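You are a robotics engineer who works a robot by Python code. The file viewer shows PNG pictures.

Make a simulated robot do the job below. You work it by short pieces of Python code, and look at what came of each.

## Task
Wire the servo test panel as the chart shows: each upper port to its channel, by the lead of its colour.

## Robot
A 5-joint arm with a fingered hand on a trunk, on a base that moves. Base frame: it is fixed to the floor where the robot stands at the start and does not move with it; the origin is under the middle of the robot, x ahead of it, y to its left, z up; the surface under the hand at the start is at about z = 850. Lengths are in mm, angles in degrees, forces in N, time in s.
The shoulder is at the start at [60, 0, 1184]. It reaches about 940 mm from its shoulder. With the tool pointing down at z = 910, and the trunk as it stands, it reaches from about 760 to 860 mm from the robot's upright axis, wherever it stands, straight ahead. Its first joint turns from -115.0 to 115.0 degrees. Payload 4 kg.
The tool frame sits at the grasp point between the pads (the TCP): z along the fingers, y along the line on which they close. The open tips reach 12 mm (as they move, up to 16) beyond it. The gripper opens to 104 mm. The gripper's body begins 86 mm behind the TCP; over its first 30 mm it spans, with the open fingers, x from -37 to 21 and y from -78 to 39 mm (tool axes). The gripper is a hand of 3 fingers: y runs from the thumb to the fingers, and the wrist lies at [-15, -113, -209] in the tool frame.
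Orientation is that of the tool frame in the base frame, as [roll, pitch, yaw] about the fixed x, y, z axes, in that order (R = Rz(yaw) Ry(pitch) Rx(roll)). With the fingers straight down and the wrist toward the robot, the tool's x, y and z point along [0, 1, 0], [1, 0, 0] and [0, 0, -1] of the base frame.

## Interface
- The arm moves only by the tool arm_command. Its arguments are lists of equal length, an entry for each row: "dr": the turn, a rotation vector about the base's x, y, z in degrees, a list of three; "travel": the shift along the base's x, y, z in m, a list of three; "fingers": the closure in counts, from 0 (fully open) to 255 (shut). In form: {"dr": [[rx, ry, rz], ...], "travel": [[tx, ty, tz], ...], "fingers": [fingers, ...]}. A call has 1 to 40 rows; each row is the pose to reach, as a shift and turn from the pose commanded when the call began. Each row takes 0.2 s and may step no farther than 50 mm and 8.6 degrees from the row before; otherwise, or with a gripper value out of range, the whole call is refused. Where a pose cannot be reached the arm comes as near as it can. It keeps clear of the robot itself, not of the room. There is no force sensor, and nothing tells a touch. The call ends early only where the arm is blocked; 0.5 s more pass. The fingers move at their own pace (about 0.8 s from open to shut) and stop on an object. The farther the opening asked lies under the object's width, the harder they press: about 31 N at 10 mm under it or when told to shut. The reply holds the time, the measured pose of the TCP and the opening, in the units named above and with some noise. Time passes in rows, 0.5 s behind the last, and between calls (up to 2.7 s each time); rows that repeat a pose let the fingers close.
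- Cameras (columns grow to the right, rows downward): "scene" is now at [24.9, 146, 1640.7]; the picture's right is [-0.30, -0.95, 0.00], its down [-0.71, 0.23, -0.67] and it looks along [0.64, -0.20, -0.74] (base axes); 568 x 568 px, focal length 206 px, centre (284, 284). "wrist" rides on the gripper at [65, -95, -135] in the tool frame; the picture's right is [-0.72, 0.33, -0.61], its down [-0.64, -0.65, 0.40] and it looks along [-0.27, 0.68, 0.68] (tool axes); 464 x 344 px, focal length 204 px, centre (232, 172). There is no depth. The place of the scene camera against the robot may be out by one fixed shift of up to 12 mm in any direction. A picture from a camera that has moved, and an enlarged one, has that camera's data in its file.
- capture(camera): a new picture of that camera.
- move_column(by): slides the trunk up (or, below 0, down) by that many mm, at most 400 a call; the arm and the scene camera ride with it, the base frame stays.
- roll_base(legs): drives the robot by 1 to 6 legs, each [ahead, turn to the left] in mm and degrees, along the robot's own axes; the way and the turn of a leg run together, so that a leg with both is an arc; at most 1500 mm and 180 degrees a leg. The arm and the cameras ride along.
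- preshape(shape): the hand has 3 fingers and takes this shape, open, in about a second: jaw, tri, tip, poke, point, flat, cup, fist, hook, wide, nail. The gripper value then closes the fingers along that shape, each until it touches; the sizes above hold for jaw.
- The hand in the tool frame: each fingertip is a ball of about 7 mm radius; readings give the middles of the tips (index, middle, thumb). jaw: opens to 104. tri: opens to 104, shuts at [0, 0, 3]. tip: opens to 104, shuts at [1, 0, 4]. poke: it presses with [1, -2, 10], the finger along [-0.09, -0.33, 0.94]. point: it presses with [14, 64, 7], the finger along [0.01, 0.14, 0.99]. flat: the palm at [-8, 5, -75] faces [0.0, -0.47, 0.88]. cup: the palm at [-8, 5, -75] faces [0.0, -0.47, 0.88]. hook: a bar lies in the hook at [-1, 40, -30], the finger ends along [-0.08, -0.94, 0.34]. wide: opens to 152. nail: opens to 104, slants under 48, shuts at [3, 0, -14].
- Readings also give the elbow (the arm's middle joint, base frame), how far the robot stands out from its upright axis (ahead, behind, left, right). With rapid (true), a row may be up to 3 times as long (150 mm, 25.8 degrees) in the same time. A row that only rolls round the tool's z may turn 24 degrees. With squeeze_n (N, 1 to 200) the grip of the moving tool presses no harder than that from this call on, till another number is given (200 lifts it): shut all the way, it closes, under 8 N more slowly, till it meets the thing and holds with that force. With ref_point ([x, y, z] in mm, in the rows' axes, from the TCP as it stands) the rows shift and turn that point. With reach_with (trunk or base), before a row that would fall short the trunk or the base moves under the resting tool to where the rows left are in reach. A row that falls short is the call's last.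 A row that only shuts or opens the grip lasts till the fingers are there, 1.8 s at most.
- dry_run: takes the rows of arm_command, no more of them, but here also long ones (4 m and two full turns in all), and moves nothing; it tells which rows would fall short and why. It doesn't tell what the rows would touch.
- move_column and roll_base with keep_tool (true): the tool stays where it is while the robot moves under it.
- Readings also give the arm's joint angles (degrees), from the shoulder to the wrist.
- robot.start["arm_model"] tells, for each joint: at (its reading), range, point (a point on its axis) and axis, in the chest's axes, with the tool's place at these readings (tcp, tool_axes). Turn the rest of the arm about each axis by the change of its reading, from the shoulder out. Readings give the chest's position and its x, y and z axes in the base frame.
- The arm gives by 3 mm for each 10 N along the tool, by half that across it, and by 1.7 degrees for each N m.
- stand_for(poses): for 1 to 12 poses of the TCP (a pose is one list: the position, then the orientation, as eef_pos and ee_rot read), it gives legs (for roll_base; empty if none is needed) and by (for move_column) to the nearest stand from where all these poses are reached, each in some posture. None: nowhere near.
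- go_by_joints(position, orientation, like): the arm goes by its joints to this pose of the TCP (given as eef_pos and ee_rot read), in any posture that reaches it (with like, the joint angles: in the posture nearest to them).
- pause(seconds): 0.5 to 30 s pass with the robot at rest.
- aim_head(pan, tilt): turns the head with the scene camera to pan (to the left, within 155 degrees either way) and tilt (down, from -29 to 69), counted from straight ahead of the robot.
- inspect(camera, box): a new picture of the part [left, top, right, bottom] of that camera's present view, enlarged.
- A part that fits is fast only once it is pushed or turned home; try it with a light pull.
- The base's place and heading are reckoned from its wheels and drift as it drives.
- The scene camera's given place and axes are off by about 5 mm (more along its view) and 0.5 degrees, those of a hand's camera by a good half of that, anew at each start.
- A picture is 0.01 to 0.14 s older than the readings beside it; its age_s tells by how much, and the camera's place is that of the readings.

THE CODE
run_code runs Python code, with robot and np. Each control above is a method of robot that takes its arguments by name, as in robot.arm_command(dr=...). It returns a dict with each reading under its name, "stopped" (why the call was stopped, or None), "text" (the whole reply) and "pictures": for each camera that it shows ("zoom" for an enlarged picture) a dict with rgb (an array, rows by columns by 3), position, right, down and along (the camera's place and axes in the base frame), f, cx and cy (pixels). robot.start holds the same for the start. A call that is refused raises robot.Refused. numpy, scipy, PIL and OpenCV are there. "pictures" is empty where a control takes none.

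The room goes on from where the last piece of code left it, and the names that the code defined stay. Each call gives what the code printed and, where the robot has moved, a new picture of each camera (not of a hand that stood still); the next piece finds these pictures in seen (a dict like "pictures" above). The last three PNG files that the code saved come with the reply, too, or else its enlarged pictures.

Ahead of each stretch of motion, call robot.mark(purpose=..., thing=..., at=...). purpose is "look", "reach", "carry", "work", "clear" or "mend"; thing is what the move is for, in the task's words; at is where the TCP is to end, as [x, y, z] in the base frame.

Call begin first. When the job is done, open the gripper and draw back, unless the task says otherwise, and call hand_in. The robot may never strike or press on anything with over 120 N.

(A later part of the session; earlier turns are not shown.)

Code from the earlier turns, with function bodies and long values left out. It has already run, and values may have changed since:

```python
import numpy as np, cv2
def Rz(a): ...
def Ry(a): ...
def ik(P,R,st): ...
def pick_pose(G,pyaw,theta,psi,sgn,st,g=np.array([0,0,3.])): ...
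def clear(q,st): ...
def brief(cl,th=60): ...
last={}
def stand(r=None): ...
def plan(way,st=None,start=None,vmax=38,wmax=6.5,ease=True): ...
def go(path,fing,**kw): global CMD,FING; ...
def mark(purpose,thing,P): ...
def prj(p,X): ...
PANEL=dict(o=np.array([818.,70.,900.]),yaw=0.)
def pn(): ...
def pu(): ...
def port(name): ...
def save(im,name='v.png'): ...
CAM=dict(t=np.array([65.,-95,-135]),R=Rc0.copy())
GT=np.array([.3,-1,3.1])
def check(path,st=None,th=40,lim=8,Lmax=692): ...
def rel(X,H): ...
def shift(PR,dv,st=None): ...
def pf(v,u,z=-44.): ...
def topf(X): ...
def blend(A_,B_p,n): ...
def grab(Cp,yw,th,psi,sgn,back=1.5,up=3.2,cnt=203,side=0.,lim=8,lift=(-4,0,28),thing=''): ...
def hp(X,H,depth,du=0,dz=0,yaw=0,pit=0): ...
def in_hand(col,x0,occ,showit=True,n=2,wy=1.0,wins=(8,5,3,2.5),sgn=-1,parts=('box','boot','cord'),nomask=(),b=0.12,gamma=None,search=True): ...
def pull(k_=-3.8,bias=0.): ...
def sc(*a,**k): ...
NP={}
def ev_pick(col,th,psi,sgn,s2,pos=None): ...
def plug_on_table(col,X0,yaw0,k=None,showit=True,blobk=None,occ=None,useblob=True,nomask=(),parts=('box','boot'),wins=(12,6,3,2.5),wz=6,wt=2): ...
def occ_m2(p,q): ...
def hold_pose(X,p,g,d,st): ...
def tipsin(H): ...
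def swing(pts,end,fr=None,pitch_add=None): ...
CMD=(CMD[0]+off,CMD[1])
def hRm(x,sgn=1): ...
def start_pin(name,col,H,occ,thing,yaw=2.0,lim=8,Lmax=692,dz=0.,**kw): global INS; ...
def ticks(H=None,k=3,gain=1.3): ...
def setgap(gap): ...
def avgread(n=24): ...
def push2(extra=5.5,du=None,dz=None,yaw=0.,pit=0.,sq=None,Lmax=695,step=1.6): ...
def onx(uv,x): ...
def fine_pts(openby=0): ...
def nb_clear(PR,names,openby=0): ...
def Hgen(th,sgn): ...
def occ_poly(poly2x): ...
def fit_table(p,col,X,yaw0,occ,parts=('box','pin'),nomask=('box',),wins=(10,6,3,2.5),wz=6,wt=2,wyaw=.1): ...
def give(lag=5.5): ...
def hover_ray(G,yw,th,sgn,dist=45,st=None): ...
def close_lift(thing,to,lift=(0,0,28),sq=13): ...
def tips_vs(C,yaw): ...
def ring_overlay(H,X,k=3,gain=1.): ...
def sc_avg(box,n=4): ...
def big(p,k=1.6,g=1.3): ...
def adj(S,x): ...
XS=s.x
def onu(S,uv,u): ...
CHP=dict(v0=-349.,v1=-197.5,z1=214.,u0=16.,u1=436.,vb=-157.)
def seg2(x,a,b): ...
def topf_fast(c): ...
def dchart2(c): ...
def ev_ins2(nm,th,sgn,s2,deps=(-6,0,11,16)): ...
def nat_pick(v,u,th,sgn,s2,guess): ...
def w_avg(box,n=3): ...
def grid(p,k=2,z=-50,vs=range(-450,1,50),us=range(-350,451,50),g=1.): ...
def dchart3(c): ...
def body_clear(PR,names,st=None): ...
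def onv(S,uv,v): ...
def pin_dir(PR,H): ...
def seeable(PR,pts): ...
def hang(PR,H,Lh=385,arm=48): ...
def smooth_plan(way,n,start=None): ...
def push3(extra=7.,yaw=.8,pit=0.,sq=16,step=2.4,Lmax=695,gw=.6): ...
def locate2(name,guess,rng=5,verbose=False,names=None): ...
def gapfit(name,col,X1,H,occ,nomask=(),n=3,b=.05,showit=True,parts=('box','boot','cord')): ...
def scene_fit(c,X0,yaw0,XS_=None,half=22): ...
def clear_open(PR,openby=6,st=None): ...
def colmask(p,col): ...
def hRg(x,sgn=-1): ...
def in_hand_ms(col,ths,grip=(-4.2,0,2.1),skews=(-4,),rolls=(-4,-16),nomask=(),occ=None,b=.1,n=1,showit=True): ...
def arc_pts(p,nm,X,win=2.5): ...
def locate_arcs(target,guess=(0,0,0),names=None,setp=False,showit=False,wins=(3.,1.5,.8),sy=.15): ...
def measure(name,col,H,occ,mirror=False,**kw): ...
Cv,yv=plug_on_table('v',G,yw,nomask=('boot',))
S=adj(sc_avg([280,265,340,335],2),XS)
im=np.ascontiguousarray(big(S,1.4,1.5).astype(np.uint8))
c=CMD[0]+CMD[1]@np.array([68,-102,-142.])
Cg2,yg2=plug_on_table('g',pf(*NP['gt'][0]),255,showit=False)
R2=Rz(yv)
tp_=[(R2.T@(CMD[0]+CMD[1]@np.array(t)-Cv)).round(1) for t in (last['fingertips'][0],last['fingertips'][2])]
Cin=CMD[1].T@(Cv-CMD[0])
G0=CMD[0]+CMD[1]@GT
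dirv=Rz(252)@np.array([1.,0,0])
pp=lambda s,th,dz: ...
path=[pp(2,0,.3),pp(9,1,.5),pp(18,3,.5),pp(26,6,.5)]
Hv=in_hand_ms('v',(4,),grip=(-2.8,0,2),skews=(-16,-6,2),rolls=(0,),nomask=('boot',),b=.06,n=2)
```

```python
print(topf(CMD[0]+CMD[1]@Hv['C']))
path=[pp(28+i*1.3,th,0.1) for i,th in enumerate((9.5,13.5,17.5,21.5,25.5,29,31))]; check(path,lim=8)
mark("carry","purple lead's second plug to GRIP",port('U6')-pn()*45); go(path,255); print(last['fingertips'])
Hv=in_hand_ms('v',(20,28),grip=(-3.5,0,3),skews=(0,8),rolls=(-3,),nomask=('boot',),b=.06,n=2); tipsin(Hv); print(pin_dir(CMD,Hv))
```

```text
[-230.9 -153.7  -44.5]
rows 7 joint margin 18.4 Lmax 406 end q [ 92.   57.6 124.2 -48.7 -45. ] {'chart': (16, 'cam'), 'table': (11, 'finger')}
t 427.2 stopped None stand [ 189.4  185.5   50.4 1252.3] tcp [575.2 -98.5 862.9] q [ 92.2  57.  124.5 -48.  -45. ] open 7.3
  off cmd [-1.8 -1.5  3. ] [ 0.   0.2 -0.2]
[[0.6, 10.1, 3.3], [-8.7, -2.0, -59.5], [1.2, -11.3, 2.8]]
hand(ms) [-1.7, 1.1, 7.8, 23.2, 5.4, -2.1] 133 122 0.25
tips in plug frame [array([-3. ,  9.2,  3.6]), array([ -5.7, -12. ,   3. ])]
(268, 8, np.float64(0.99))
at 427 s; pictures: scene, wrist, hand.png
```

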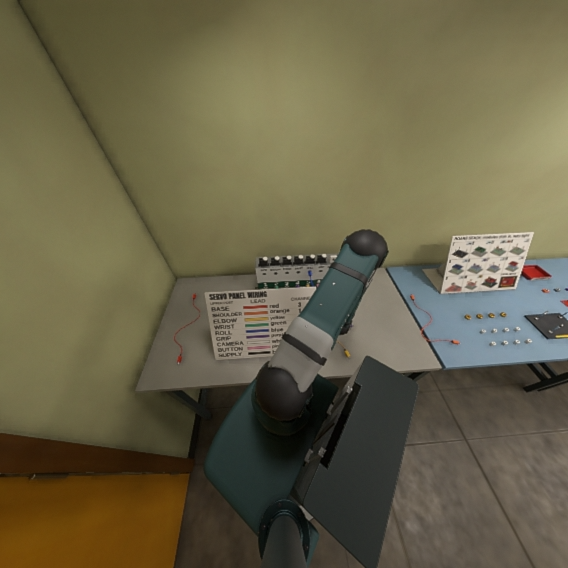

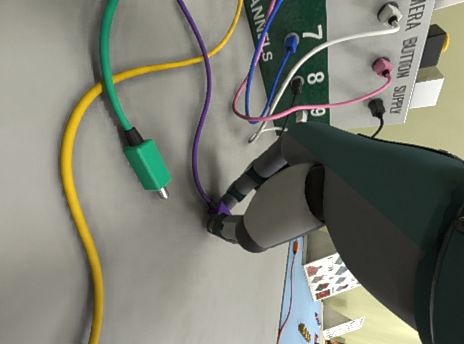

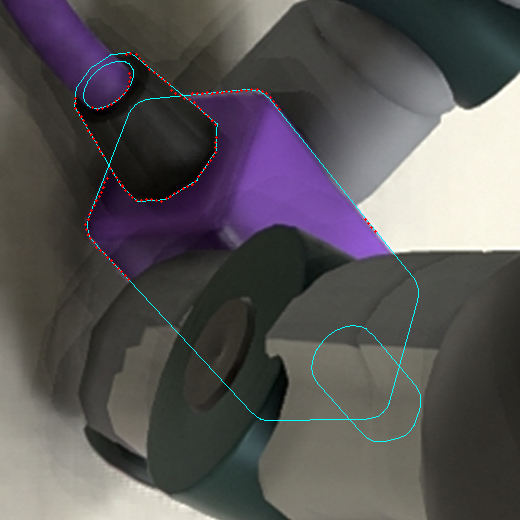

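```python
def nb_detail(PR,nm):
    P,R=PR; A=port(nm); segs=[(t,8.) for t in (4,12,20)]+[(t,4.) for t in (28,33)]
    o=min((np.linalg.norm(P+R@c-(A-pn()*t))-r-ra,t,c.round(0).tolist(),(Rz(-PANEL['yaw'])@(P+R@c-A)).round(0).tolist()) for c,r in fine_pts() for t,ra in segs); return o
for dep in (-10,0,10,13):
    PR=hp(port('U6'),Hv,dep); print(dep,nb_detail(PR,'U5'),nb_clear(PR,['U5']),body_clear(PR,['U5']),brief(clear(ik(*PR,stand())[0],stand()),30))
for th in (28,34,40):
    PR=hp(port('U6'),Hgen(th,-1),10); print(th,nb_detail(PR,'U5'),nb_clear(PR,['U5']))
for u_ in (100,30,-50):
    s2=(190,u_,50,1252); PR=hold_pose(port('U6')+pn()*10,pn(),Hv['tip'],Hv['d'],s2); print(u_,nb_detail(PR,'U5'),nb_clear(PR,['U5']))
```

```text
-10 (np.float64(11.409625754461782), 33, [3.0, 24.0, -36.0], [-53.0, -10.0, 9.0]) {'U5': (11, 5)} {'U5': ((4, 'mid'), (5, 'mid'))} {}
0 (np.float64(4.1860202240145306), 33, [4.0, 26.0, -41.0], [-44.0, -6.0, 11.0]) {'U5': (4, 3)} {'U5': ((2, 'mid'), (6, 'finger'))} {'panel': (21, 'mid'), 'servos': (29, 'mid')}
10 (np.float64(-0.11492595865488298), 33, [4.0, 26.0, -41.0], [-34.0, -6.0, 11.0]) {'U5': (0, 2)} {'U5': ((-1, 'mid'), (4, 'finger'))} {'panel': (11, 'mid'), 'servos': (19, 'mid')}
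13 (np.float64(-0.09993182838861081), 33, [4.0, 28.0, -46.0], [-33.0, -2.0, 13.0]) {'U5': (0, 3)} {'U5': ((-1, 'mid'), (4, 'finger'))} {'panel': (8, 'mid'), 'servos': (16, 'mid')}
28 (np.float64(-0.8881606063972125), 33, [4.0, 26.0, -41.0], [-38.0, -7.0, 8.0]) {'U5': (-1, -1)}
34 (np.float64(0.3185107783049457), 33, [4.0, 26.0, -41.0], [-42.0, -9.0, 3.0]) {'U5': (0, -3)}
40 (np.float64(4.2356039105423235), 33, [4.0, 26.0, -41.0], [-46.0, -11.0, -2.0]) {'U5': (4, -6)}
100 (np.float64(2.804541045603683), 33, [4.0, 26.0, -41.0], [-34.0, -6.0, 14.0]) {'U5': (3, 6)}
30 (np.float64(5.224257651729349), 33, [4.0, 26.0, -41.0], [-34.0, -7.0, 16.0]) {'U5': (5, 8)}
-50 (np.float64(7.708074307115464), 20, [3.0, 24.0, -36.0], [-33.0, -12.0, 17.0]) {'U5': (8, 11)}
at 427 s; pictures: none, as the robot has not moved
```

```python
X=port('U6'); end=hp(X,Hv,-12,yaw=2,du=-1)
up_=shift(CMD,(0,-4,30))
way=[up_]+swing([pf(-215,-165,70),pf(-165,-135,150),pf(-95,-85,150),pf(-58,-62,122)],end,fr=[.12,.45,.85,.98])+[end]
path=plan(way,vmax=30,wmax=7); print([clear(ik(*PR,stand())[0],stand())['chart'][0] for PR in path]); check(path,lim=12); print([body_clear(PR,['U5','U7']) for PR in path[-4:]])
mark("carry","purple lead's second plug to GRIP",end[0])
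go(path,255); print(last['fingertips'])
X=locate_arcs('U6',setp=True,showit=True)
Hv=in_hand('v',Hv['x'],occ_m2,n=4,nomask=('boot',),b=.08); rel(port('U6'),Hv); tipsin(Hv)
```

```text
[24, 36, 47, 59, 71, 79, 77, 76, 71, 65, 59, 55, 53, 53, 57, 58, 57, 54, 52]
rows 19 joint margin 18.2 Lmax 490 end q [  69.3   41.1  103.1   12.6 -121.7] {'chart': (24, 'cam'), 'panel': (35, 'mid'), 'table': (25, 'finger')}
[{'U5': ((59, 'mid'), (55, 'mid')), 'U7': ((70, 'finger'), (64, 'finger'))}, {'U5': ((33, 'mid'), (30, 'mid')), 'U7': ((63, 'thumb'), (60, 'thumb'))}, {'U5': ((15, 'mid'), (13, 'mid')), 'U7': ((54, 'thumb'), (54, 'thumb'))}, {'U5': ((6, 'mid'), (5, 'mid')), 'U7': ((51, 'thumb'), (52, 'thumb'))}]
t 431.5 stopped None stand [ 189.6  185.3   50.4 1252.3] tcp [ 767.6    3.7 1004.1] q [  69.6   40.8  103.5   12.3 -121.8] open 7.3
  off cmd [-3.1 -2.7  0.8] [-0.1 -0.2 -0.3]
[[0.6, 10.1, 3.3], [-8.7, -2.0, -59.5], [1.2, -11.3, 2.8]]
arcs U6 {'L1': 118, 'L2': 87, 'L3': 118, 'L4': 32, 'L5': 50, 'L6': 40, 'L7': 80, 'L8': 74, 'L9': 87, 'U1': 117, 'U2': 120, 'U6': 23, 'U7': 74, 'U8': 77, 'U9': 43} [810.11, 5.37, 998.98, 0.1, 0.16, -0.62] moved [-0.45, 1.73, 0.61] sd [0.03, 0.03, 0.03] inl 926/1140
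hand [-2.03, 0.37, 7.02, 11.96, 5.02, -3.23] 135 129 0.12 tip [-24.45, 2.38, 11.77] ym -0.3
tip rel socket [-12.11, 0.49, 3.67] dir err [9.8, 7.9]
tips in plug frame [array([-2.5,  9.8,  3.7]), array([ -5. , -11.4,   2.8])]
at 431 s; pictures: scene, wrist, arcs.png, hand.png
```

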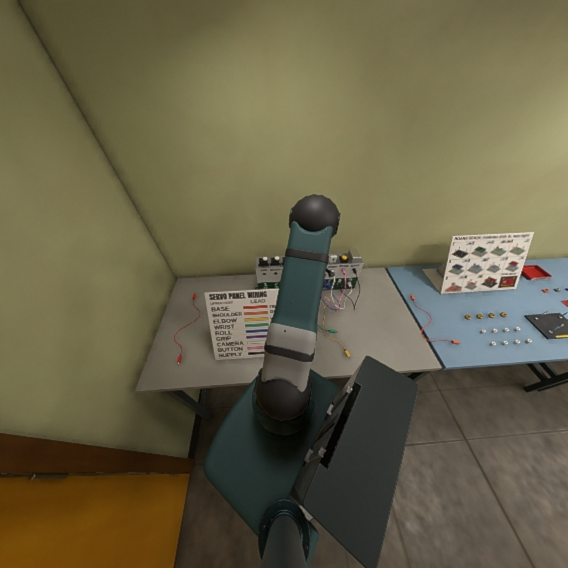

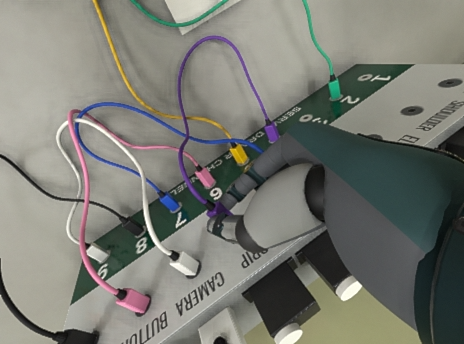

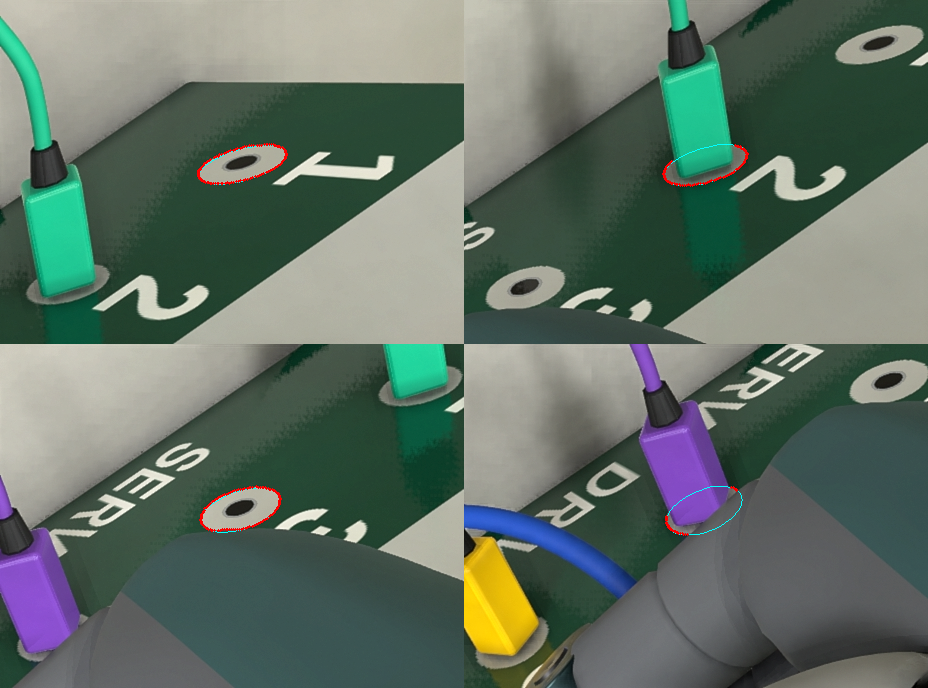

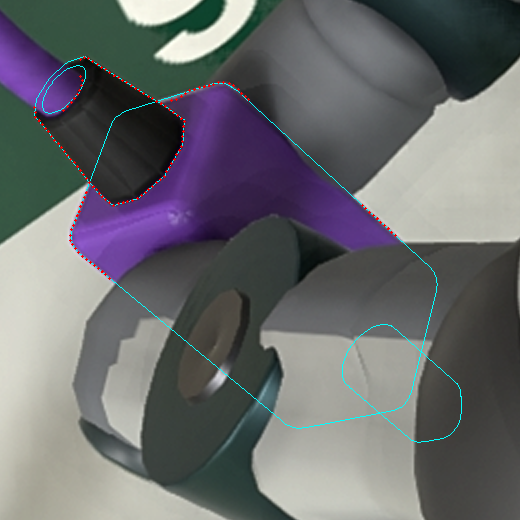

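```python
def repivot(H,th_new):
    mid=(np.array(last['fingertips'][0])+np.array(last['fingertips'][2]))/2; Rr=Ry(th_new-H['x'][3]) if H['d'][0]<0 else Ry(H['x'][3]-th_new)
    C=mid+Rr@(H['C']-mid); R=Rr@H['R']; x=H['x'].copy(); x[:3]=C; x[3]=th_new
    return dict(H,C=C,R=R,d=R[:,0],tip=C+R[:,0]*23,x=x)
Hd=repivot(Hv,25); print(Hd['tip'],Hd['d'],np.degrees(np.arcsin(Hd['d'][2])))
X=port('U6').copy(); Hmix=lambda t:dict(d=Hd['d'],tip=(Hv['tip']-Hv['d']*1.5)*(1-t)+(Hd['tip']-Hd['d']*1.5)*t)
ph=lambda t,dep:hp(X,Hmix(t),dep-1.5,yaw=1.5)
path=blend(CMD,ph(0,-3),2)+[ph(0,-.5),ph(0,1.8),ph(0,3.4),ph(.3,4),ph(.65,4.6),ph(1,5.2),ph(1,6.5)]
check(path,lim=8); print([(body_clear(PR,['U5'])['U5'][0][0],nb_clear(PR,['U5'])['U5'][0]) for PR in path])
INS=dict(X=X,H=Hd,name='U6',col='v',occ=occ_m2,thing="purple plug into GRIP",kw=dict(n=4,nomask=('boot',),b=.08),lim=5)
mark("work",INS['thing'],hp(X,Hd,10)[0]); go(path,255)
X1=locate_arcs('U6',(1.5,0,0)); H=in_hand_ms('v',(14,20,25),grip=(-3.7,0,3.2),skews=(4,),rolls=(-3,),nomask=('boot',),b=.08,n=3); r_=rel(X1,H); tipsin(H)
INS.update(H=H,X1=X1,r=r_,lag=Rz(-PANEL['yaw'])@(X1-X)); print(INS['lag'])
```

```text
[-21.8   2.4  17.3] [-0.9  0.1  0.4] 24.89774377312516
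rows 9 joint margin 42.8 Lmax 502 end q [  68.4   42.7  100.4   12.7 -122. ] {'panel': (17, 'mid'), 'servos': (25, 'mid')}
[(1, 11), (-3, 8), (-4, 5), (-4, 4), (-3, 2), (-3, 2), (-2, 1), (-1, 1), (-2, 0)]
t 433.5 stopped None stand [ 188.   185.7   50.4 1251.3] tcp [ 785.4    9.7 1005.1] q [  68.6   42.3  100.9   12.8 -122. ] open 7.3
  off cmd [-4.   0.1  1.7] [ 0.1  0.1 -0.3]
arcs U6 {'L1': 117, 'L2': 86, 'L3': 120, 'L4': 78, 'L5': 51, 'L6': 42, 'L7': 79, 'L8': 54, 'L9': 86, 'U1': 120, 'U2': 120, 'U3': 100, 'U7': 75, 'U8': 81, 'U9': 47} [812.11, 3.45, 998.78, -0.03, -0.14, -0.72] moved [1.99, -1.92, -0.2] sd [0.02, 0.03, 0.03] inl 1034/1256
hand(ms) [0.0, 0.2, 7.4, 28.1, 2.9, -2.8] 125 119 0.13
tip rel socket [3.42, 0.13, -0.22] dir err [-2.2, -0.6]
tips in plug frame [array([-3. ,  9.9,  2.6]), array([ -4.4, -11.7,   2.4])]
[ 2.  -1.9 -0.2]
at 434 s; pictures: scene, wrist, hand.png
```

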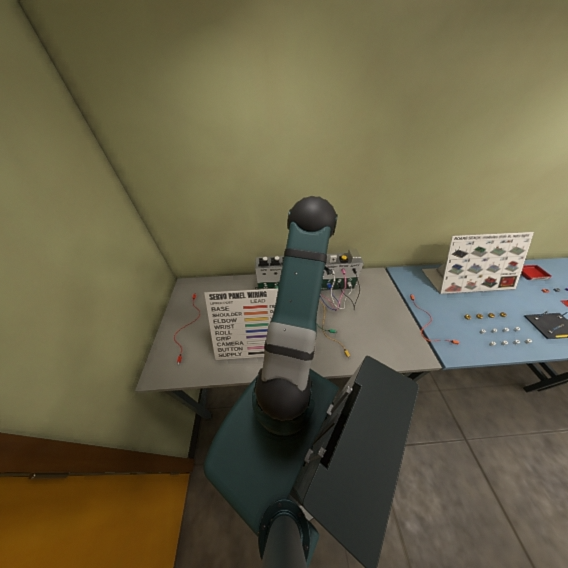

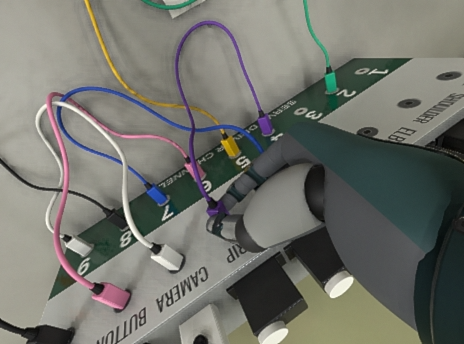

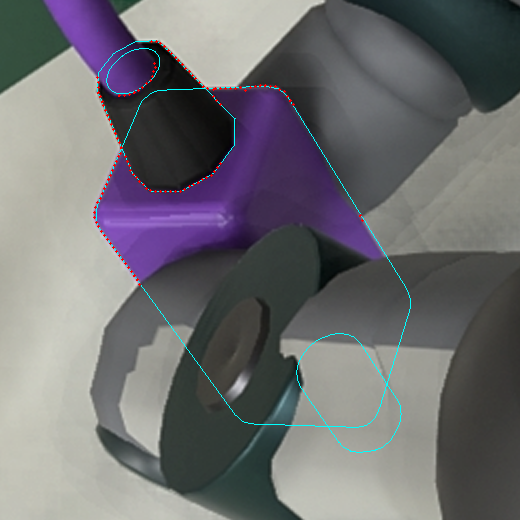

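```python
push3(extra=7.0,yaw=1.5,sq=15,gw=.3); tipsin(INS['H']); gapfit('U6','v',INS['X1'],INS['H'],occ_m2,b=.06,nomask=('boot',))
```

```text
rows 4 joint margin 43.5 Lmax 504 end q [  68.4   43.2   99.9   11.4 -126.1] {'panel': (13, 'mid'), 'servos': (21, 'mid')}
t 435.0 stopped None stand [ 187.2  187.5   50.4 1252.1] tcp [ 793.8    8.6 1003.6] q [  68.4   43.1  100.1   11.9 -125.8] open 7.6
  off cmd [-6.8  1.   0.7] [ 0.3  0.3 -0.3]
arcs U6 {'L1': 116, 'L2': 87, 'L3': 120, 'L4': 78, 'L5': 51, 'L6': 47, 'L7': 81, 'L8': 47, 'L9': 80, 'U1': 81, 'U2': 120, 'U3': 63, 'U7': 74, 'U8': 81, 'U9': 79} [815.53, 1.73, 999.09, -0.22, -0.38, -0.64] moved [5.41, -3.64, 0.12] sd [0.02, 0.03, 0.03] inl 986/1205
hand [1.41, -0.22, 6.44, 29.22, -0.77, 2.1] 135 128 0.11 tip [-18.67, -0.53, 17.67] ym -0.3
tip rel socket [9.83, 0.09, 0.6] dir err [-1.8, 2.0]
  lag [ 5.5 -3.6  0.1] tips [1.5, 9.7, 3.9] [3.6, -10.8, 2.8]
tips in plug frame [array([-1.5, 10. ,  1.8]), array([ -3.5, -10.5,   2.5])]
gapfit U6 gap 0.13 lat [0.12, 0.01] yaw -2.3 pitch(up) 1.6 135 124 0.23
at 435 s; pictures: scene, wrist, hand.png
```

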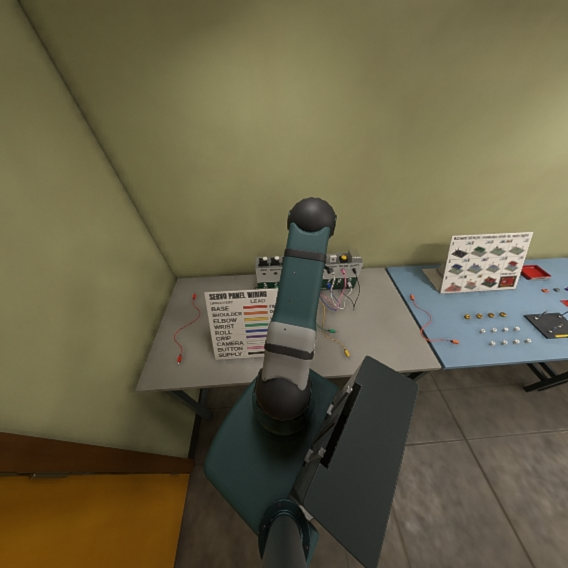

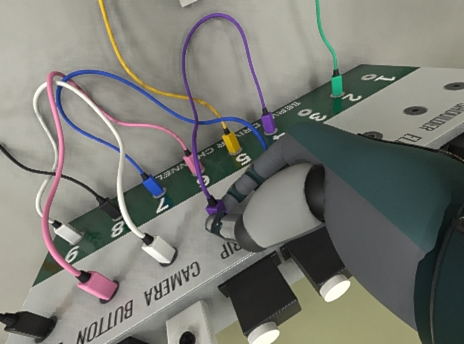

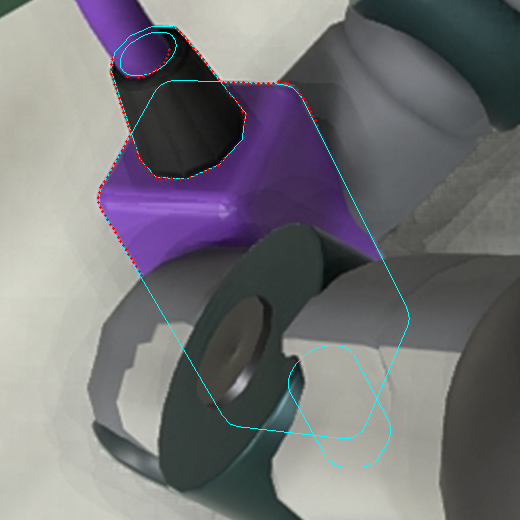

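```python
INS['lag'][1]*=.8
ok=pull(k_=-3.8); gapfit('U6','v',INS['X1'],INS['H'],occ_m2,b=.06,nomask=('boot',))
gg=scene_fit('g',pf(*NP['gt'][0]),255); print(NP['gt'])
for th in (22,26,30,34): print(th,ev_pick('gt',th,0,-1,stand()),ev_ins2('U4',th,-1,stand()))
```

```text
t 435.9 stopped None stand [ 189.4  186.7   50.4 1251.5] tcp [ 791.3    9.1 1003.8] q [  68.4   42.4  101.5   10.6 -125.7] open 6.5
  off cmd [-0.  -1.8  1.6] [ 0.1 -0.2 -0.3]
arcs U6 {'L1': 117, 'L2': 87, 'L3': 119, 'L4': 79, 'L5': 49, 'L6': 45, 'L7': 80, 'L8': 49, 'L9': 87, 'U1': 83, 'U2': 120, 'U7': 74, 'U8': 80, 'U9': 78} [807.86, 4.3, 998.12, -0.13, 0.1, -0.58] moved [-2.26, -1.07, -0.86] sd [0.02, 0.03, 0.03] inl 944/1147
hand [0.21, -0.47, 7.59, 31.56, 0.84, 0.16] 124 118 0.13 tip [-19.38, -0.13, 19.63] ym -0.7
tip rel socket [9.87, 0.03, -0.3] dir err [-2.4, -0.7]
  lag [-2.2 -1.1 -0.9] tips [1.5, 9.7, 3.9] [1.2, -11.7, 4.1]
HOLDS
gapfit U6 gap 0.23 lat [0.11, 0.0] yaw -3.1 pitch(up) -0.6 123 110 0.3
g [-251.   -84.8  -43.7] 255.3 79 78
(array([-252.3,  -79. ]), np.float64(255.3837336090081))
22 gt mis   5.9 L 342 mar  13 chart (20, 'flange') U4 L510 m45 ch(37, 'cam') pa(8, 'mid')
26 gt mis  10.2 L 338 mar  13 chart (17, 'flange') U4 L496 m41 ch(28, 'cam') pa(12, 'mid')
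30 gt mis  14.0 L 335 mar  12 chart (15, 'flange') U4 L483 m38 ch(19, 'cam') pa(15, 'finger')
34 gt mis  17.4 L 333 mar  12 chart (12, 'palm') U4 L470 m36 ch(10, 'cam') pa(16, 'finger')
at 436 s; pictures: scene, wrist, hand.png
```

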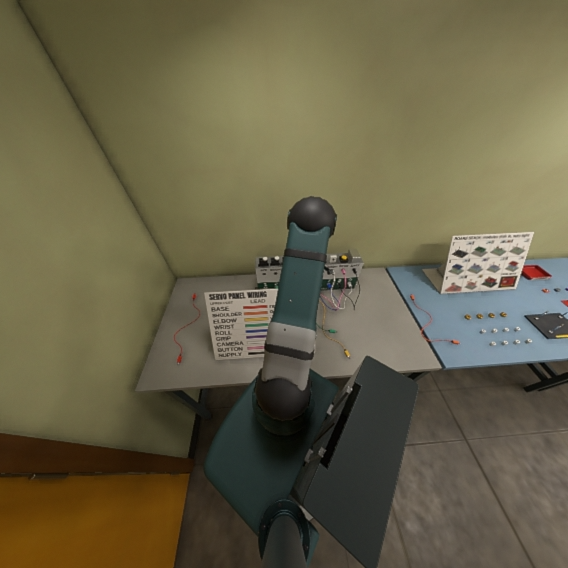

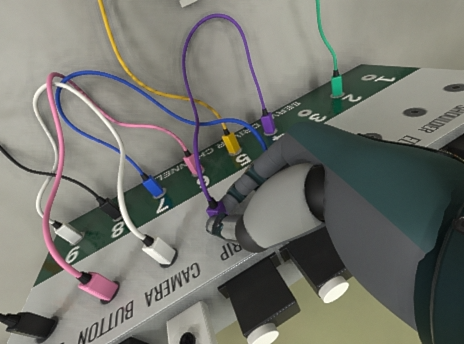

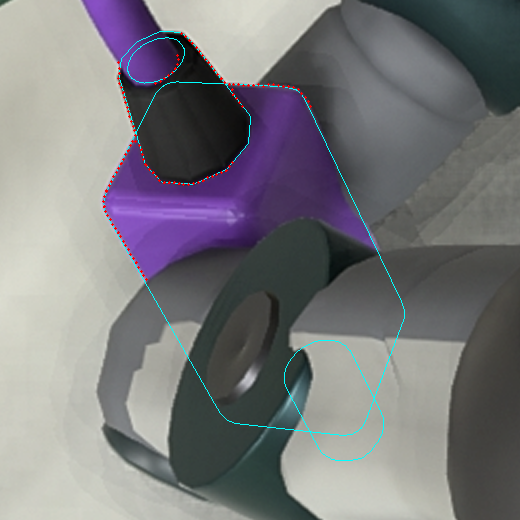

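```python
(v,u),yw=NP['gt']; yw+=PANEL['yaw']; G=pf(v,u,-44); hov=pick_pose(G+[0,0,38],yw,28,0,-1,stand(),GT)[:2]
a=shift(CMD,pn()*1.8+pu()*.5); b=shift(a,-a[1][:,2]*14)
way=swing([pf(-52,-48,165),pf(-120,-100,205),pf(-215,-140,165),pf(-255,-105,60)],hov,fr=[0,.25,.7,.96])+[hov]
path=[a,a]+plan([b]+way,start=a,vmax=38,wmax=7.6)
print([clear(ik(*PR,stand())[0],stand())['chart'][0] for PR in path]); print([nb_clear(PR,['U5'],3)['U5'] for PR in path[:6]]); check(path,lim=12)
mark("clear","purple plug",path[5][0]); go(path[:6],[207,207,207,203,198,198])
o_=PANEL['o'].copy(); locate_arcs('U6',setp=True); save(np.concatenate([sc('U6','v',roll=None,nomask=('boot',),k=5),sc('U5','b',k=5),sc('U7','w',nomask=('box','cord'),k=5)],1),'seat.png')
mark("reach","green lead's free plug",hov[0]); go(path[6:],198)
Cg,yg=plug_on_table('g',G,yw)
```

```text
[61, 61, 54, 69, 70, 63, 62, 62, 62, 62, 64, 66, 70, 74, 78, 79, 77, 70, 59, 43, 32, 25]
[(-3, -4), (-3, -4), (4, 4), (35, 36), (69, 67), (94, 92)]
rows 22 joint margin 6.3 Lmax 499 end q [ 85.5  49.4 138.2 -52.8 -41.5] {'chart': (25, 'palm'), 'panel': (16, 'mid'), 'servos': (24, 'mid')}
t 437.6 stopped None stand [ 190.   187.    50.4 1252.6] tcp [ 726.8   -8.5 1089.7] q [  72.2   25.8  113.2   14.2 -119.9] open 25.4
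  off cmd [-2.4 -1.5  1.6] [-0.1  0.1 -0. ]
arcs U6 {'L1': 114, 'L2': 85, 'L3': 118, 'L4': 77, 'L5': 40, 'L6': 30, 'L7': 83, 'L8': 82, 'L9': 49, 'U1': 120, 'U2': 120, 'U3': 44, 'U5': 16, 'U6': 22, 'U7': 69, 'U8': 68, 'U9': 93} [811.07, 3.86, 997.87, 0.04, -0.09, -0.82] moved [0.96, -1.5, -1.1] sd [0.03, 0.03, 0.04] inl 976/1230
seat U6 v gap 0.21 [0.0, -0.0, -2.7, 0.2, -49.4] 67 64
seat U5 b gap 3.51 [0.0, 0.0, -1.6, 0.7, 44.8] 9 7
seat U7 w gap 0.26 [-0.1, 0.1, 2.1, -0.1, -52.6] 136 131
t 441.2 stopped None stand [ 190.2  187.    50.4 1252.7] tcp [557.  -15.7 897.4] q [ 85.8  49.2 138.5 -52.7 -41.5] open 25.4
  off cmd [-1.6 -1.2  1.5] [ 0.   0.2 -0.2]
plug g [558.29, -18.54, 254.71, 0.34, 0.12, -0.14] 146 145 0.13 panel frame [-252.5  -80.4  -43.7]
at 441 s; pictures: scene, wrist, seat.png, plug.png
```

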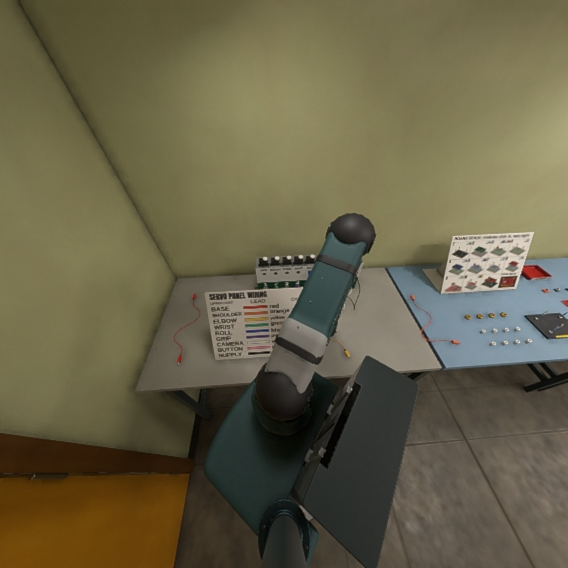

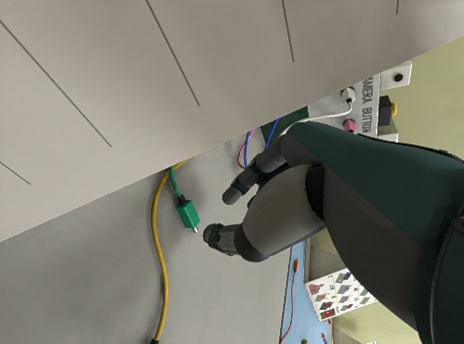

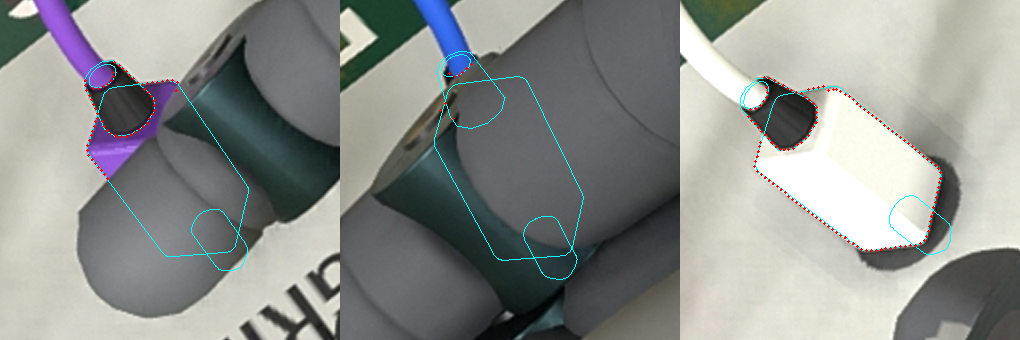

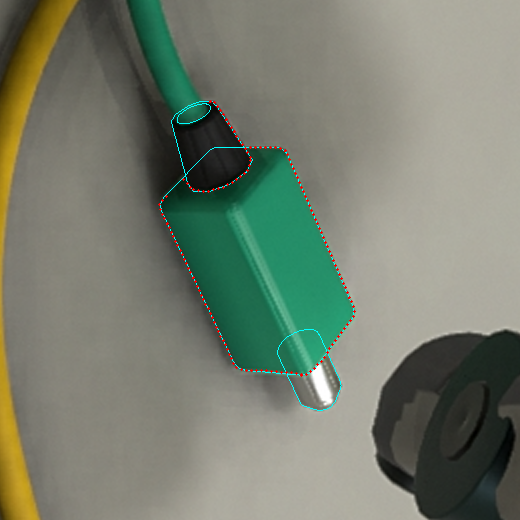

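```python
grab(Cg,yg,29,0,-1,back=3.5,up=2.2,cnt=198,thing="green lead's free plug")
R2=Rz(yg); tp_=[(R2.T@(CMD[0]+CMD[1]@np.array(t)-Cg)).round(1) for t in (last['fingertips'][0],last['fingertips'][2])]; print(tp_)
assert all(abs(t[0]+3.5)<7.5 and abs(abs(t[1])-19)<4 for t in tp_)
Cin=CMD[1].T@(Cg-CMD[0])
close_lift("green lead's second plug to WRIST",port('U4')-pn()*45,lift=(0,-10,28),sq=13)
Hg=in_hand_ms('g',(28,),grip=(-3.5,0,2.5),skews=(-10,-2),rolls=(0,),b=.08,n=2); tipsin(Hg)
```

```text
mis 13.1
rows 6 joint margin 9.2 Lmax 338 end q [ 85.3  57.4 134.4 -57.4 -42.6] {'chart': (14, 'flange'), 'table': (10, 'finger')}
t 442.9 stopped None stand [ 190.   187.1   50.4 1252.7] tcp [559.5 -14.4 861.7] q [ 85.4  56.6 134.6 -56.7 -42.3] open 25.8
  off cmd [-0.8 -0.4  2.4] [ 0.3 -0.  -0.4]
[[0.1, 18.3, 3.3], [-8.4, -4.2, -48.1], [0.0, -18.3, 1.6]]
[array([-7.6, 18.9,  2.1]), array([ -0. , -17. ,   3.7])]
t 443.6 stopped None stand [ 189.9  187.2   50.4 1252.7] tcp [559.7 -14.5 861.6] q [ 85.4  56.7 134.6 -56.8 -42.3] open 16.7
  off cmd [-0.5 -0.5  2.3] [ 0.3 -0.  -0.4]
[0.7, 10.2, 2.9] [0.0, -11.3, 1.1]
t 445.1 stopped None stand [ 190.1  186.9   50.4 1252.7] tcp [559.4 -26.2 887.8] q [ 86.5  51.1 136.4 -53.  -42.7] open 13.8
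  off cmd [-0.8 -2.2  0.5] [ 0.1  0.3 -0.1]
[0.7, 10.2, 2.9] [-0.5, -11.2, 2.5]
hand(ms) [-1.6, -0.4, 8.0, 27.9, -7.0, -3.4] 119 115 0.21
tips in plug frame [array([-5.7,  9.7,  4.1]), array([ -2.2, -11.4,   3.7])]
at 445 s; pictures: scene, wrist, tips.png, hand.png
```

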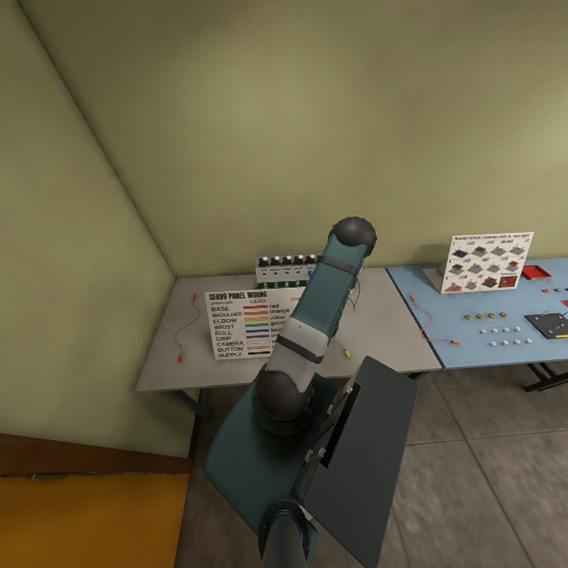

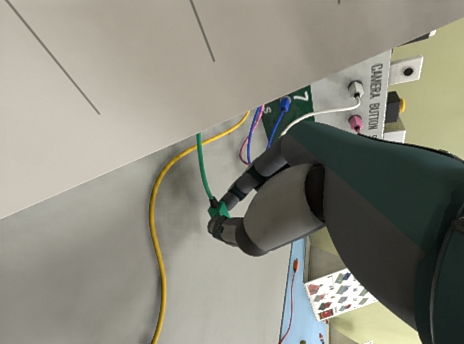

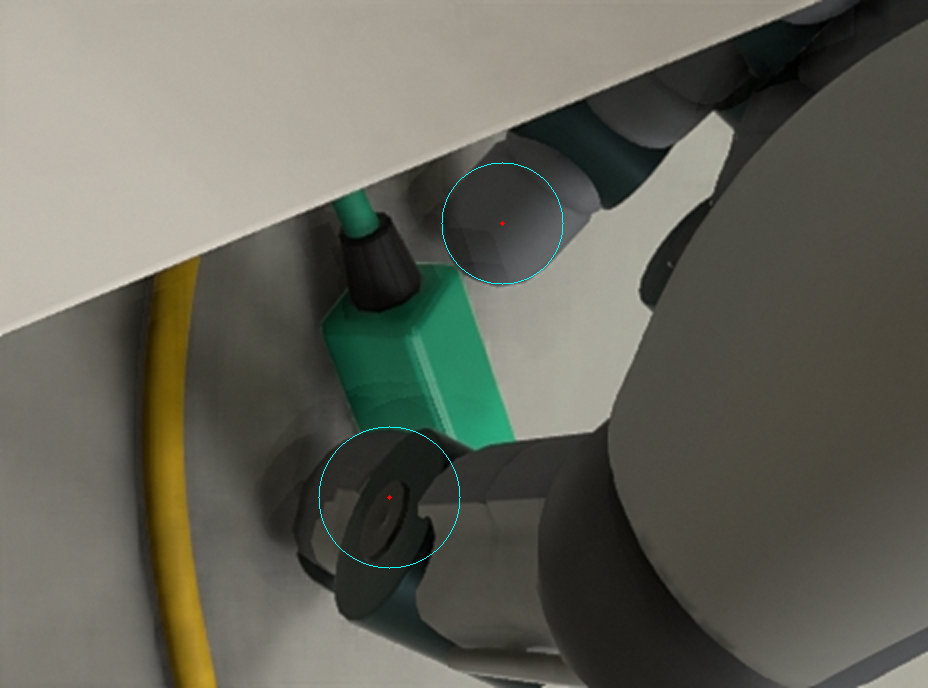

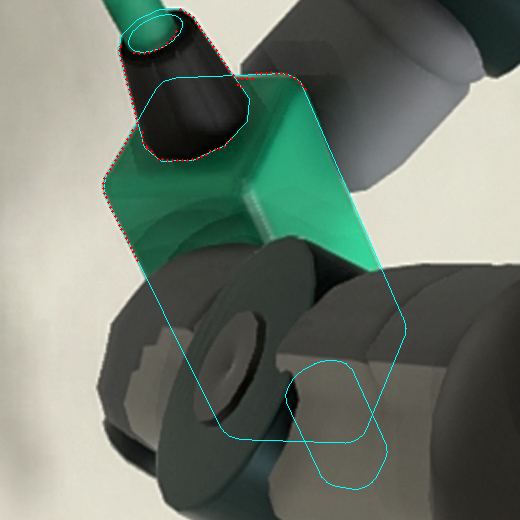

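```python
X=port('U4'); end=hp(X,Hg,-11)
way=swing([pf(-245,-88,45),pf(-215,-75,130),pf(-150,-30,182),pf(-80,30,165),pf(-48,55,128)],end,fr=[.1,.38,.7,.95,1.],pitch_add=[0,0,4,5,2])+[end]
path=plan(way,vmax=28,wmax=7); print([clear(ik(*PR,stand())[0],stand())['chart'][0] for PR in path]); A2=port('L2')-pn()*34
print([int(np.linalg.norm(P+R@(Hg['C']-Hg['d']*21)-A2)) for P,R in path[::2]]); check(path,lim=12)
mark("carry","green lead's second plug to WRIST",end[0])
go(path,255); print(last['fingertips'])
X=locate_arcs('U4',setp=True)
Hg=in_hand_ms('g',(22,28),grip=(-4,0,3.9),skews=(-6,),rolls=(-3,),b=.08,n=3); rel(port('U4'),Hg); tipsin(Hg)
save(np.concatenate([sc('U5','b',k=4.5),sc('U6','v',roll=None,nomask=('boot',),k=4.5)],1),'seat.png')
```

```text
[31, 34, 34, 29, 22, 14, 7, -2, -5, 2, 13, 22, 29, 36, 43, 52, 64, 71, 56, 42, 35]
[318, 320, 320, 318, 312, 301, 282, 255, 219, 172, 150]
rows 21 joint margin 7.5 Lmax 481 end q [  58.4   39.2  105.2   18.2 -120.9] {'chart': (-5, 'palm'), 'panel': (35, 'thumb')}
Traceback (most recent call last):
  File "code223", line 4, in <module>
    print([int(np.linalg.norm(P+R@(Hg['C']-Hg['d']*21)-A2)) for P,R in path[::2]]); check(path,lim=12)
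                                                                                    ~~~~~^^^^^^^^^^^^^
  File "code31", line 14, in check
    assert mm>1 and Lm<Lmax and min(v[0] for v in worst.values())>=lim, 'path check failed'
           ^^^^^^^^^^^^^^^^^^^^^^^^^^^^^^^^^^^^^^^^^^^^^^^^^^^^^^^^^^^
AssertionError: path check failed
at 445 s; pictures: none, as the robot has not moved
```

```python
way=swing([pf(-243,-92,45),pf(-200,-98,125),pf(-130,-65,178),pf(-72,20,168),pf(-48,55,128)],end,fr=[.12,.45,.78,.97,1.],pitch_add=[0,2,6,5,2])+[end]
path=plan(way,vmax=28,wmax=7); print([clear(ik(*PR,stand())[0],stand())['chart'][0] for PR in path])
print([int(np.linalg.norm(P+R@(Hg['C']-Hg['d']*21)-A2)) for P,R in path[::2]]); check(path,lim=12)
mark("carry","green lead's second plug to WRIST",end[0])
go(path,255); print(last['fingertips'])
X=locate_arcs('U4',setp=True)
Hg=in_hand_ms('g',(22,28),grip=(-4,0,3.9),skews=(-6,),rolls=(-3,),b=.08,n=3); rel(port('U4'),Hg); tipsin(Hg)
save(np.concatenate([sc('U5','b',k=4.5),sc('U6','v',roll=None,nomask=('boot',),k=4.5)],1),'seat.png')
```

```text
[31, 36, 37, 38, 36, 35, 33, 30, 28, 29, 33, 39, 45, 52, 58, 65, 72, 75, 56, 42, 35]
[318, 322, 325, 326, 325, 318, 300, 264, 224, 173, 150]
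rows 21 joint margin 8.7 Lmax 481 end q [  58.4   39.2  105.2   18.2 -120.9] {'chart': (28, 'palm'), 'panel': (35, 'thumb')}
t 449.8 stopped None stand [ 190.   187.    50.4 1252.7] tcp [ 771.7  116.9 1003.8] q [  58.5   38.9  105.3   18.4 -120.6] open 12.7
  off cmd [-1.6 -1.7  1.2] [ 0.2 -0.1 -0.4]
[[0.7, 10.2, 2.9], [-8.0, -1.5, -59.1], [-0.5, -11.2, 2.5]]
arcs U4 {'L3': 43, 'L4': 54, 'L5': 49, 'L6': 57, 'L7': 53, 'L8': 59, 'U4': 48, 'U5': 40, 'U6': 80, 'U7': 26} [811.03, 114.93, 999.29, -0.09, -0.02, -0.49] moved [-1.37, 1.08, 1.42] sd [0.07, 0.04, 0.07] inl 437/509
hand(ms) [-2.1, 0.1, 8.9, 26.2, -2.9, -4.8] 105 95 0.14
tip rel socket [-8.94, 0.62, -2.95] dir err [4.1, -1.7]
tips in plug frame [array([-5.7,  9.4,  5. ]), array([ -3.7, -11.9,   4.1])]
seat U5 b gap 0.72 [0.2, -0.0, -2.8, -3.3, 43.7] 213 212
seat U6 v gap -0.35 [0.1, 0.0, -1.7, -0.0, 41.0] 243 219
at 450 s; pictures: scene, wrist, hand.png, seat.png
```

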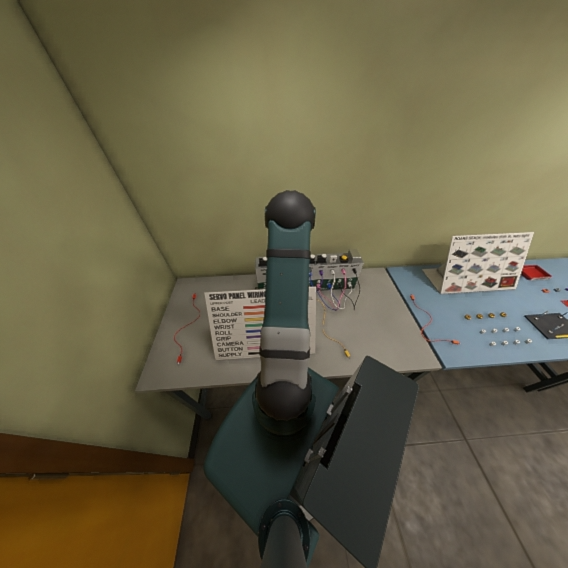

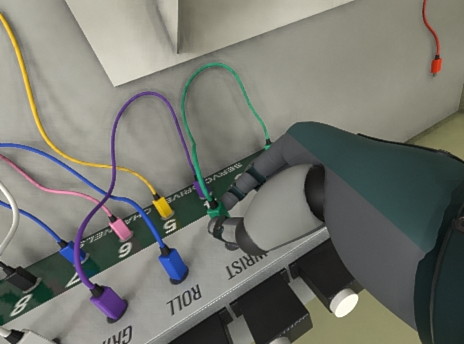

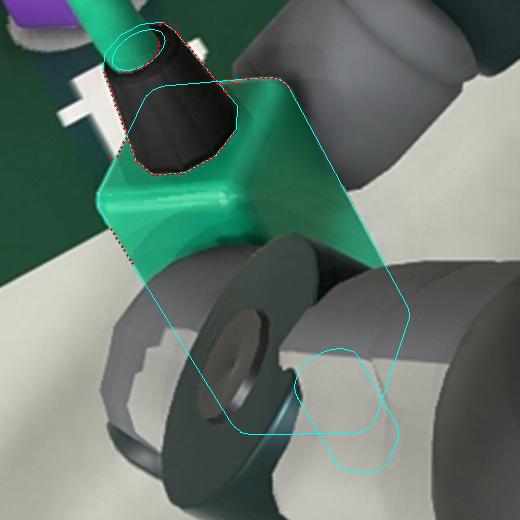

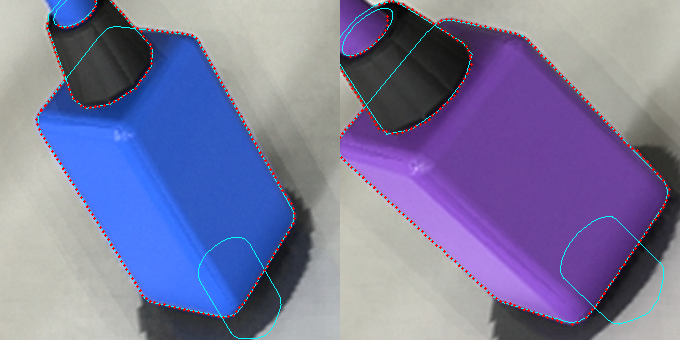

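```python
Hg=in_hand('g',Hg['x'],occ_m2,n=4,b=.1,showit=False)
start_pin('U4','g',Hg,occ_m2,"green plug into WRIST",yaw=.3,lim=5,n=4,b=.1); tipsin(INS['H'])
```

```text
hand [-2.13, 0.18, 9.0, 26.12, -3.0, -4.85] 102 95 0.12 tip [-22.76, -1.02, 19.11] ym -0.2
rows 2 joint margin 42.5 Lmax 502 end q [  58.    41.4  100.4   19.4 -116.4] {'chart': (36, 'cam'), 'panel': (11, 'mid'), 'servos': (19, 'mid')}
t 451.5 stopped None stand [ 189.8  187.1   50.4 1252.7] tcp [ 786.3  119.1 1006.7] q [  58.1   40.   102.5   19.1 -116.4] open 11.5
  off cmd [-2.4 -0.4  1.9] [ 0.1  0.4 -0.2]
arcs U4 {'L2': 53, 'L3': 120, 'L4': 44, 'L5': 48, 'L6': 60, 'L7': 59, 'L8': 52, 'U4': 11, 'U5': 42, 'U6': 80, 'U7': 31} [812.49, 113.37, 998.06, -0.07, -0.37, -0.77] moved [1.46, -1.56, -1.23] sd [0.06, 0.05, 0.05] inl 471/600
hand [-0.47, 0.44, 8.67, 30.55, -2.16, -1.23] 127 123 0.13 tip [-20.27, -0.43, 20.35] ym 0.1
tip rel socket [3.31, 0.26, -0.72] dir err [-2.1, -3.8]
  lag [ 1.5 -1.5 -1.2] tips [0.7, 10.2, 2.9] [1.3, -10.5, 3.4]
tips in plug frame [array([-4.3,  9.5,  4.6]), array([ -3.8, -11.2,   3.4])]
at 451 s; pictures: scene, wrist, hand.png
```

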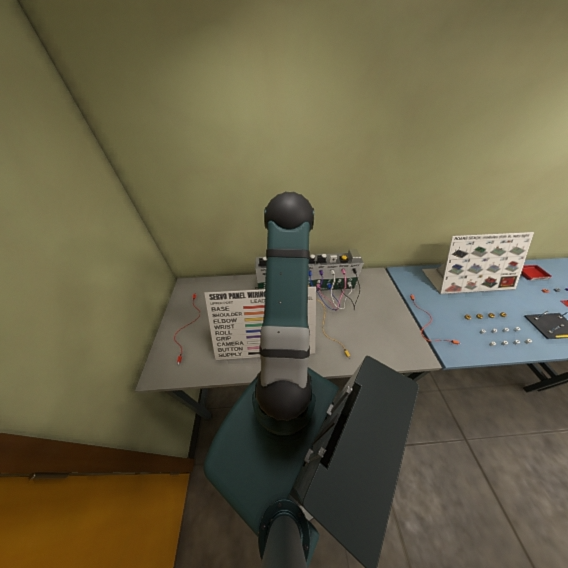

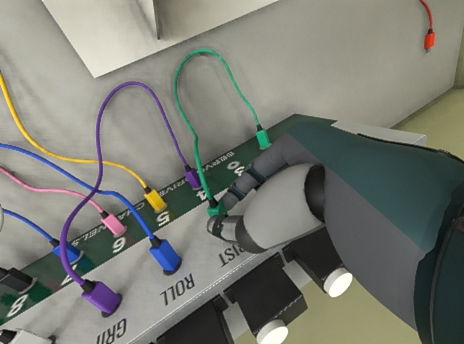

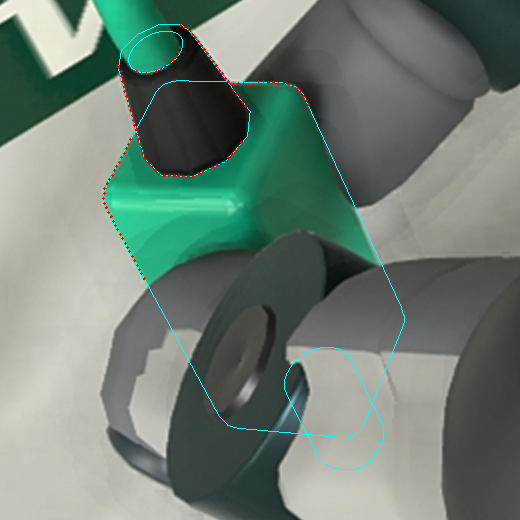

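```python
import inspect as _ins
push3(extra=7,yaw=.7,sq=15,gw=.3)
gapfit('U4','g',INS['X1'],INS['H'],occ_m2,b=.06)
```

```text
rows 6 joint margin 40.9 Lmax 485 end q [  58.2   40.4  104.3   12.5 -119.7] {'chart': (30, 'cam'), 'panel': (14, 'thumb'), 'servos': (22, 'thumb')}
t 453.5 stopped None stand [ 188.7  187.    50.4 1251. ] tcp [ 793.8  117.4 1005.5] q [  58.1   40.2  104.4   12.9 -119.7] open 11.5
  off cmd [-6.4 -0.3  2.5] [ 0.1  0.1 -0.1]
arcs U4 {'L1': 41, 'L2': 81, 'L3': 120, 'L4': 45, 'L5': 48, 'L6': 58, 'L7': 61, 'L8': 52, 'U5': 42, 'U6': 81, 'U7': 50} [815.51, 112.93, 998.53, -0.01, -0.18, -0.92] moved [4.48, -2.0, -0.76] sd [0.05, 0.05, 0.04] inl 545/679
hand [1.06, 0.92, 7.6, 30.42, -4.06, 0.73] 139 130 0.13 tip [-18.73, -0.71, 19.21] ym 0.4
tip rel socket [10.6, 0.15, -0.64] dir err [-0.5, 1.4]
  lag [ 4.5 -1.9 -0.8] tips [0.8, 10.6, 3.1] [1.9, -10.3, 2.1]
gapfit U4 gap 0.08 lat [0.08, 0.0] yaw -0.8 pitch(up) 1.6 140 129 0.24
at 453 s; pictures: scene, wrist, hand.png
```

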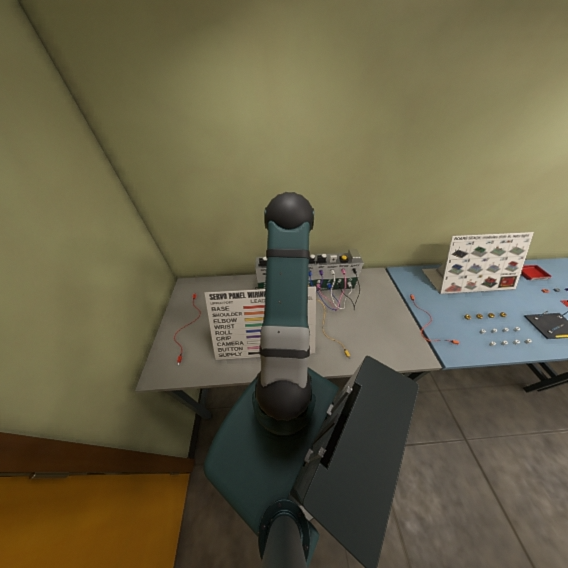

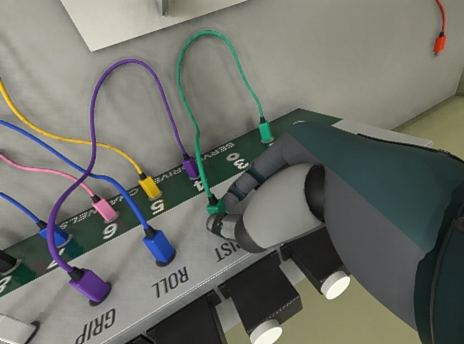

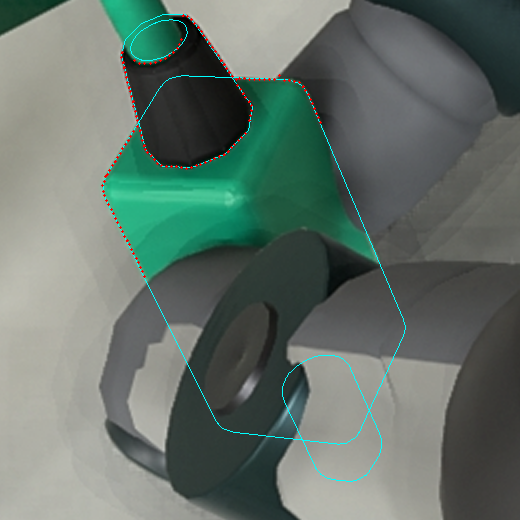

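```python
setgap(0.1)
pull(k_=-3.6)
gapfit('U4','g',INS['X1'],INS['H'],occ_m2,b=.06)
```

```text
depth 9.9 lag [ 5.2 -1.8 -1.4]
t 454.5 stopped None stand [ 191.2  186.6   50.4 1252.6] tcp [ 790.4  118.1 1005.5] q [  58.1   39.4  105.8   11.8 -119.7] open 9.3
  off cmd [-1.  -1.3  1.2] [ 0.  -0.3 -0. ]
arcs U4 {'L2': 81, 'L3': 120, 'L4': 43, 'L5': 50, 'L6': 60, 'L7': 58, 'L8': 53, 'U4': 18, 'U5': 41, 'U6': 81, 'U7': 50} [809.62, 114.47, 998.96, 0.06, 0.17, -0.91] moved [-1.41, -0.46, -0.33] sd [0.05, 0.05, 0.05] inl 526/655
hand [-1.21, 0.41, 9.15, 31.75, -1.29, -1.38] 115 108 0.14 tip [-20.76, -0.11, 21.25] ym 0.3
tip rel socket [10.47, 0.32, -0.82] dir err [0.5, -1.5]
  lag [-1.4 -0.5 -0.3] tips [0.8, 10.6, 4.3] [0.2, -10.7, 2.5]
HOLDS
gapfit U4 gap -0.01 lat [0.06, 0.01] yaw 0.2 pitch(up) -1.4 117 111 0.27
at 454 s; pictures: scene, wrist, hand.png
```

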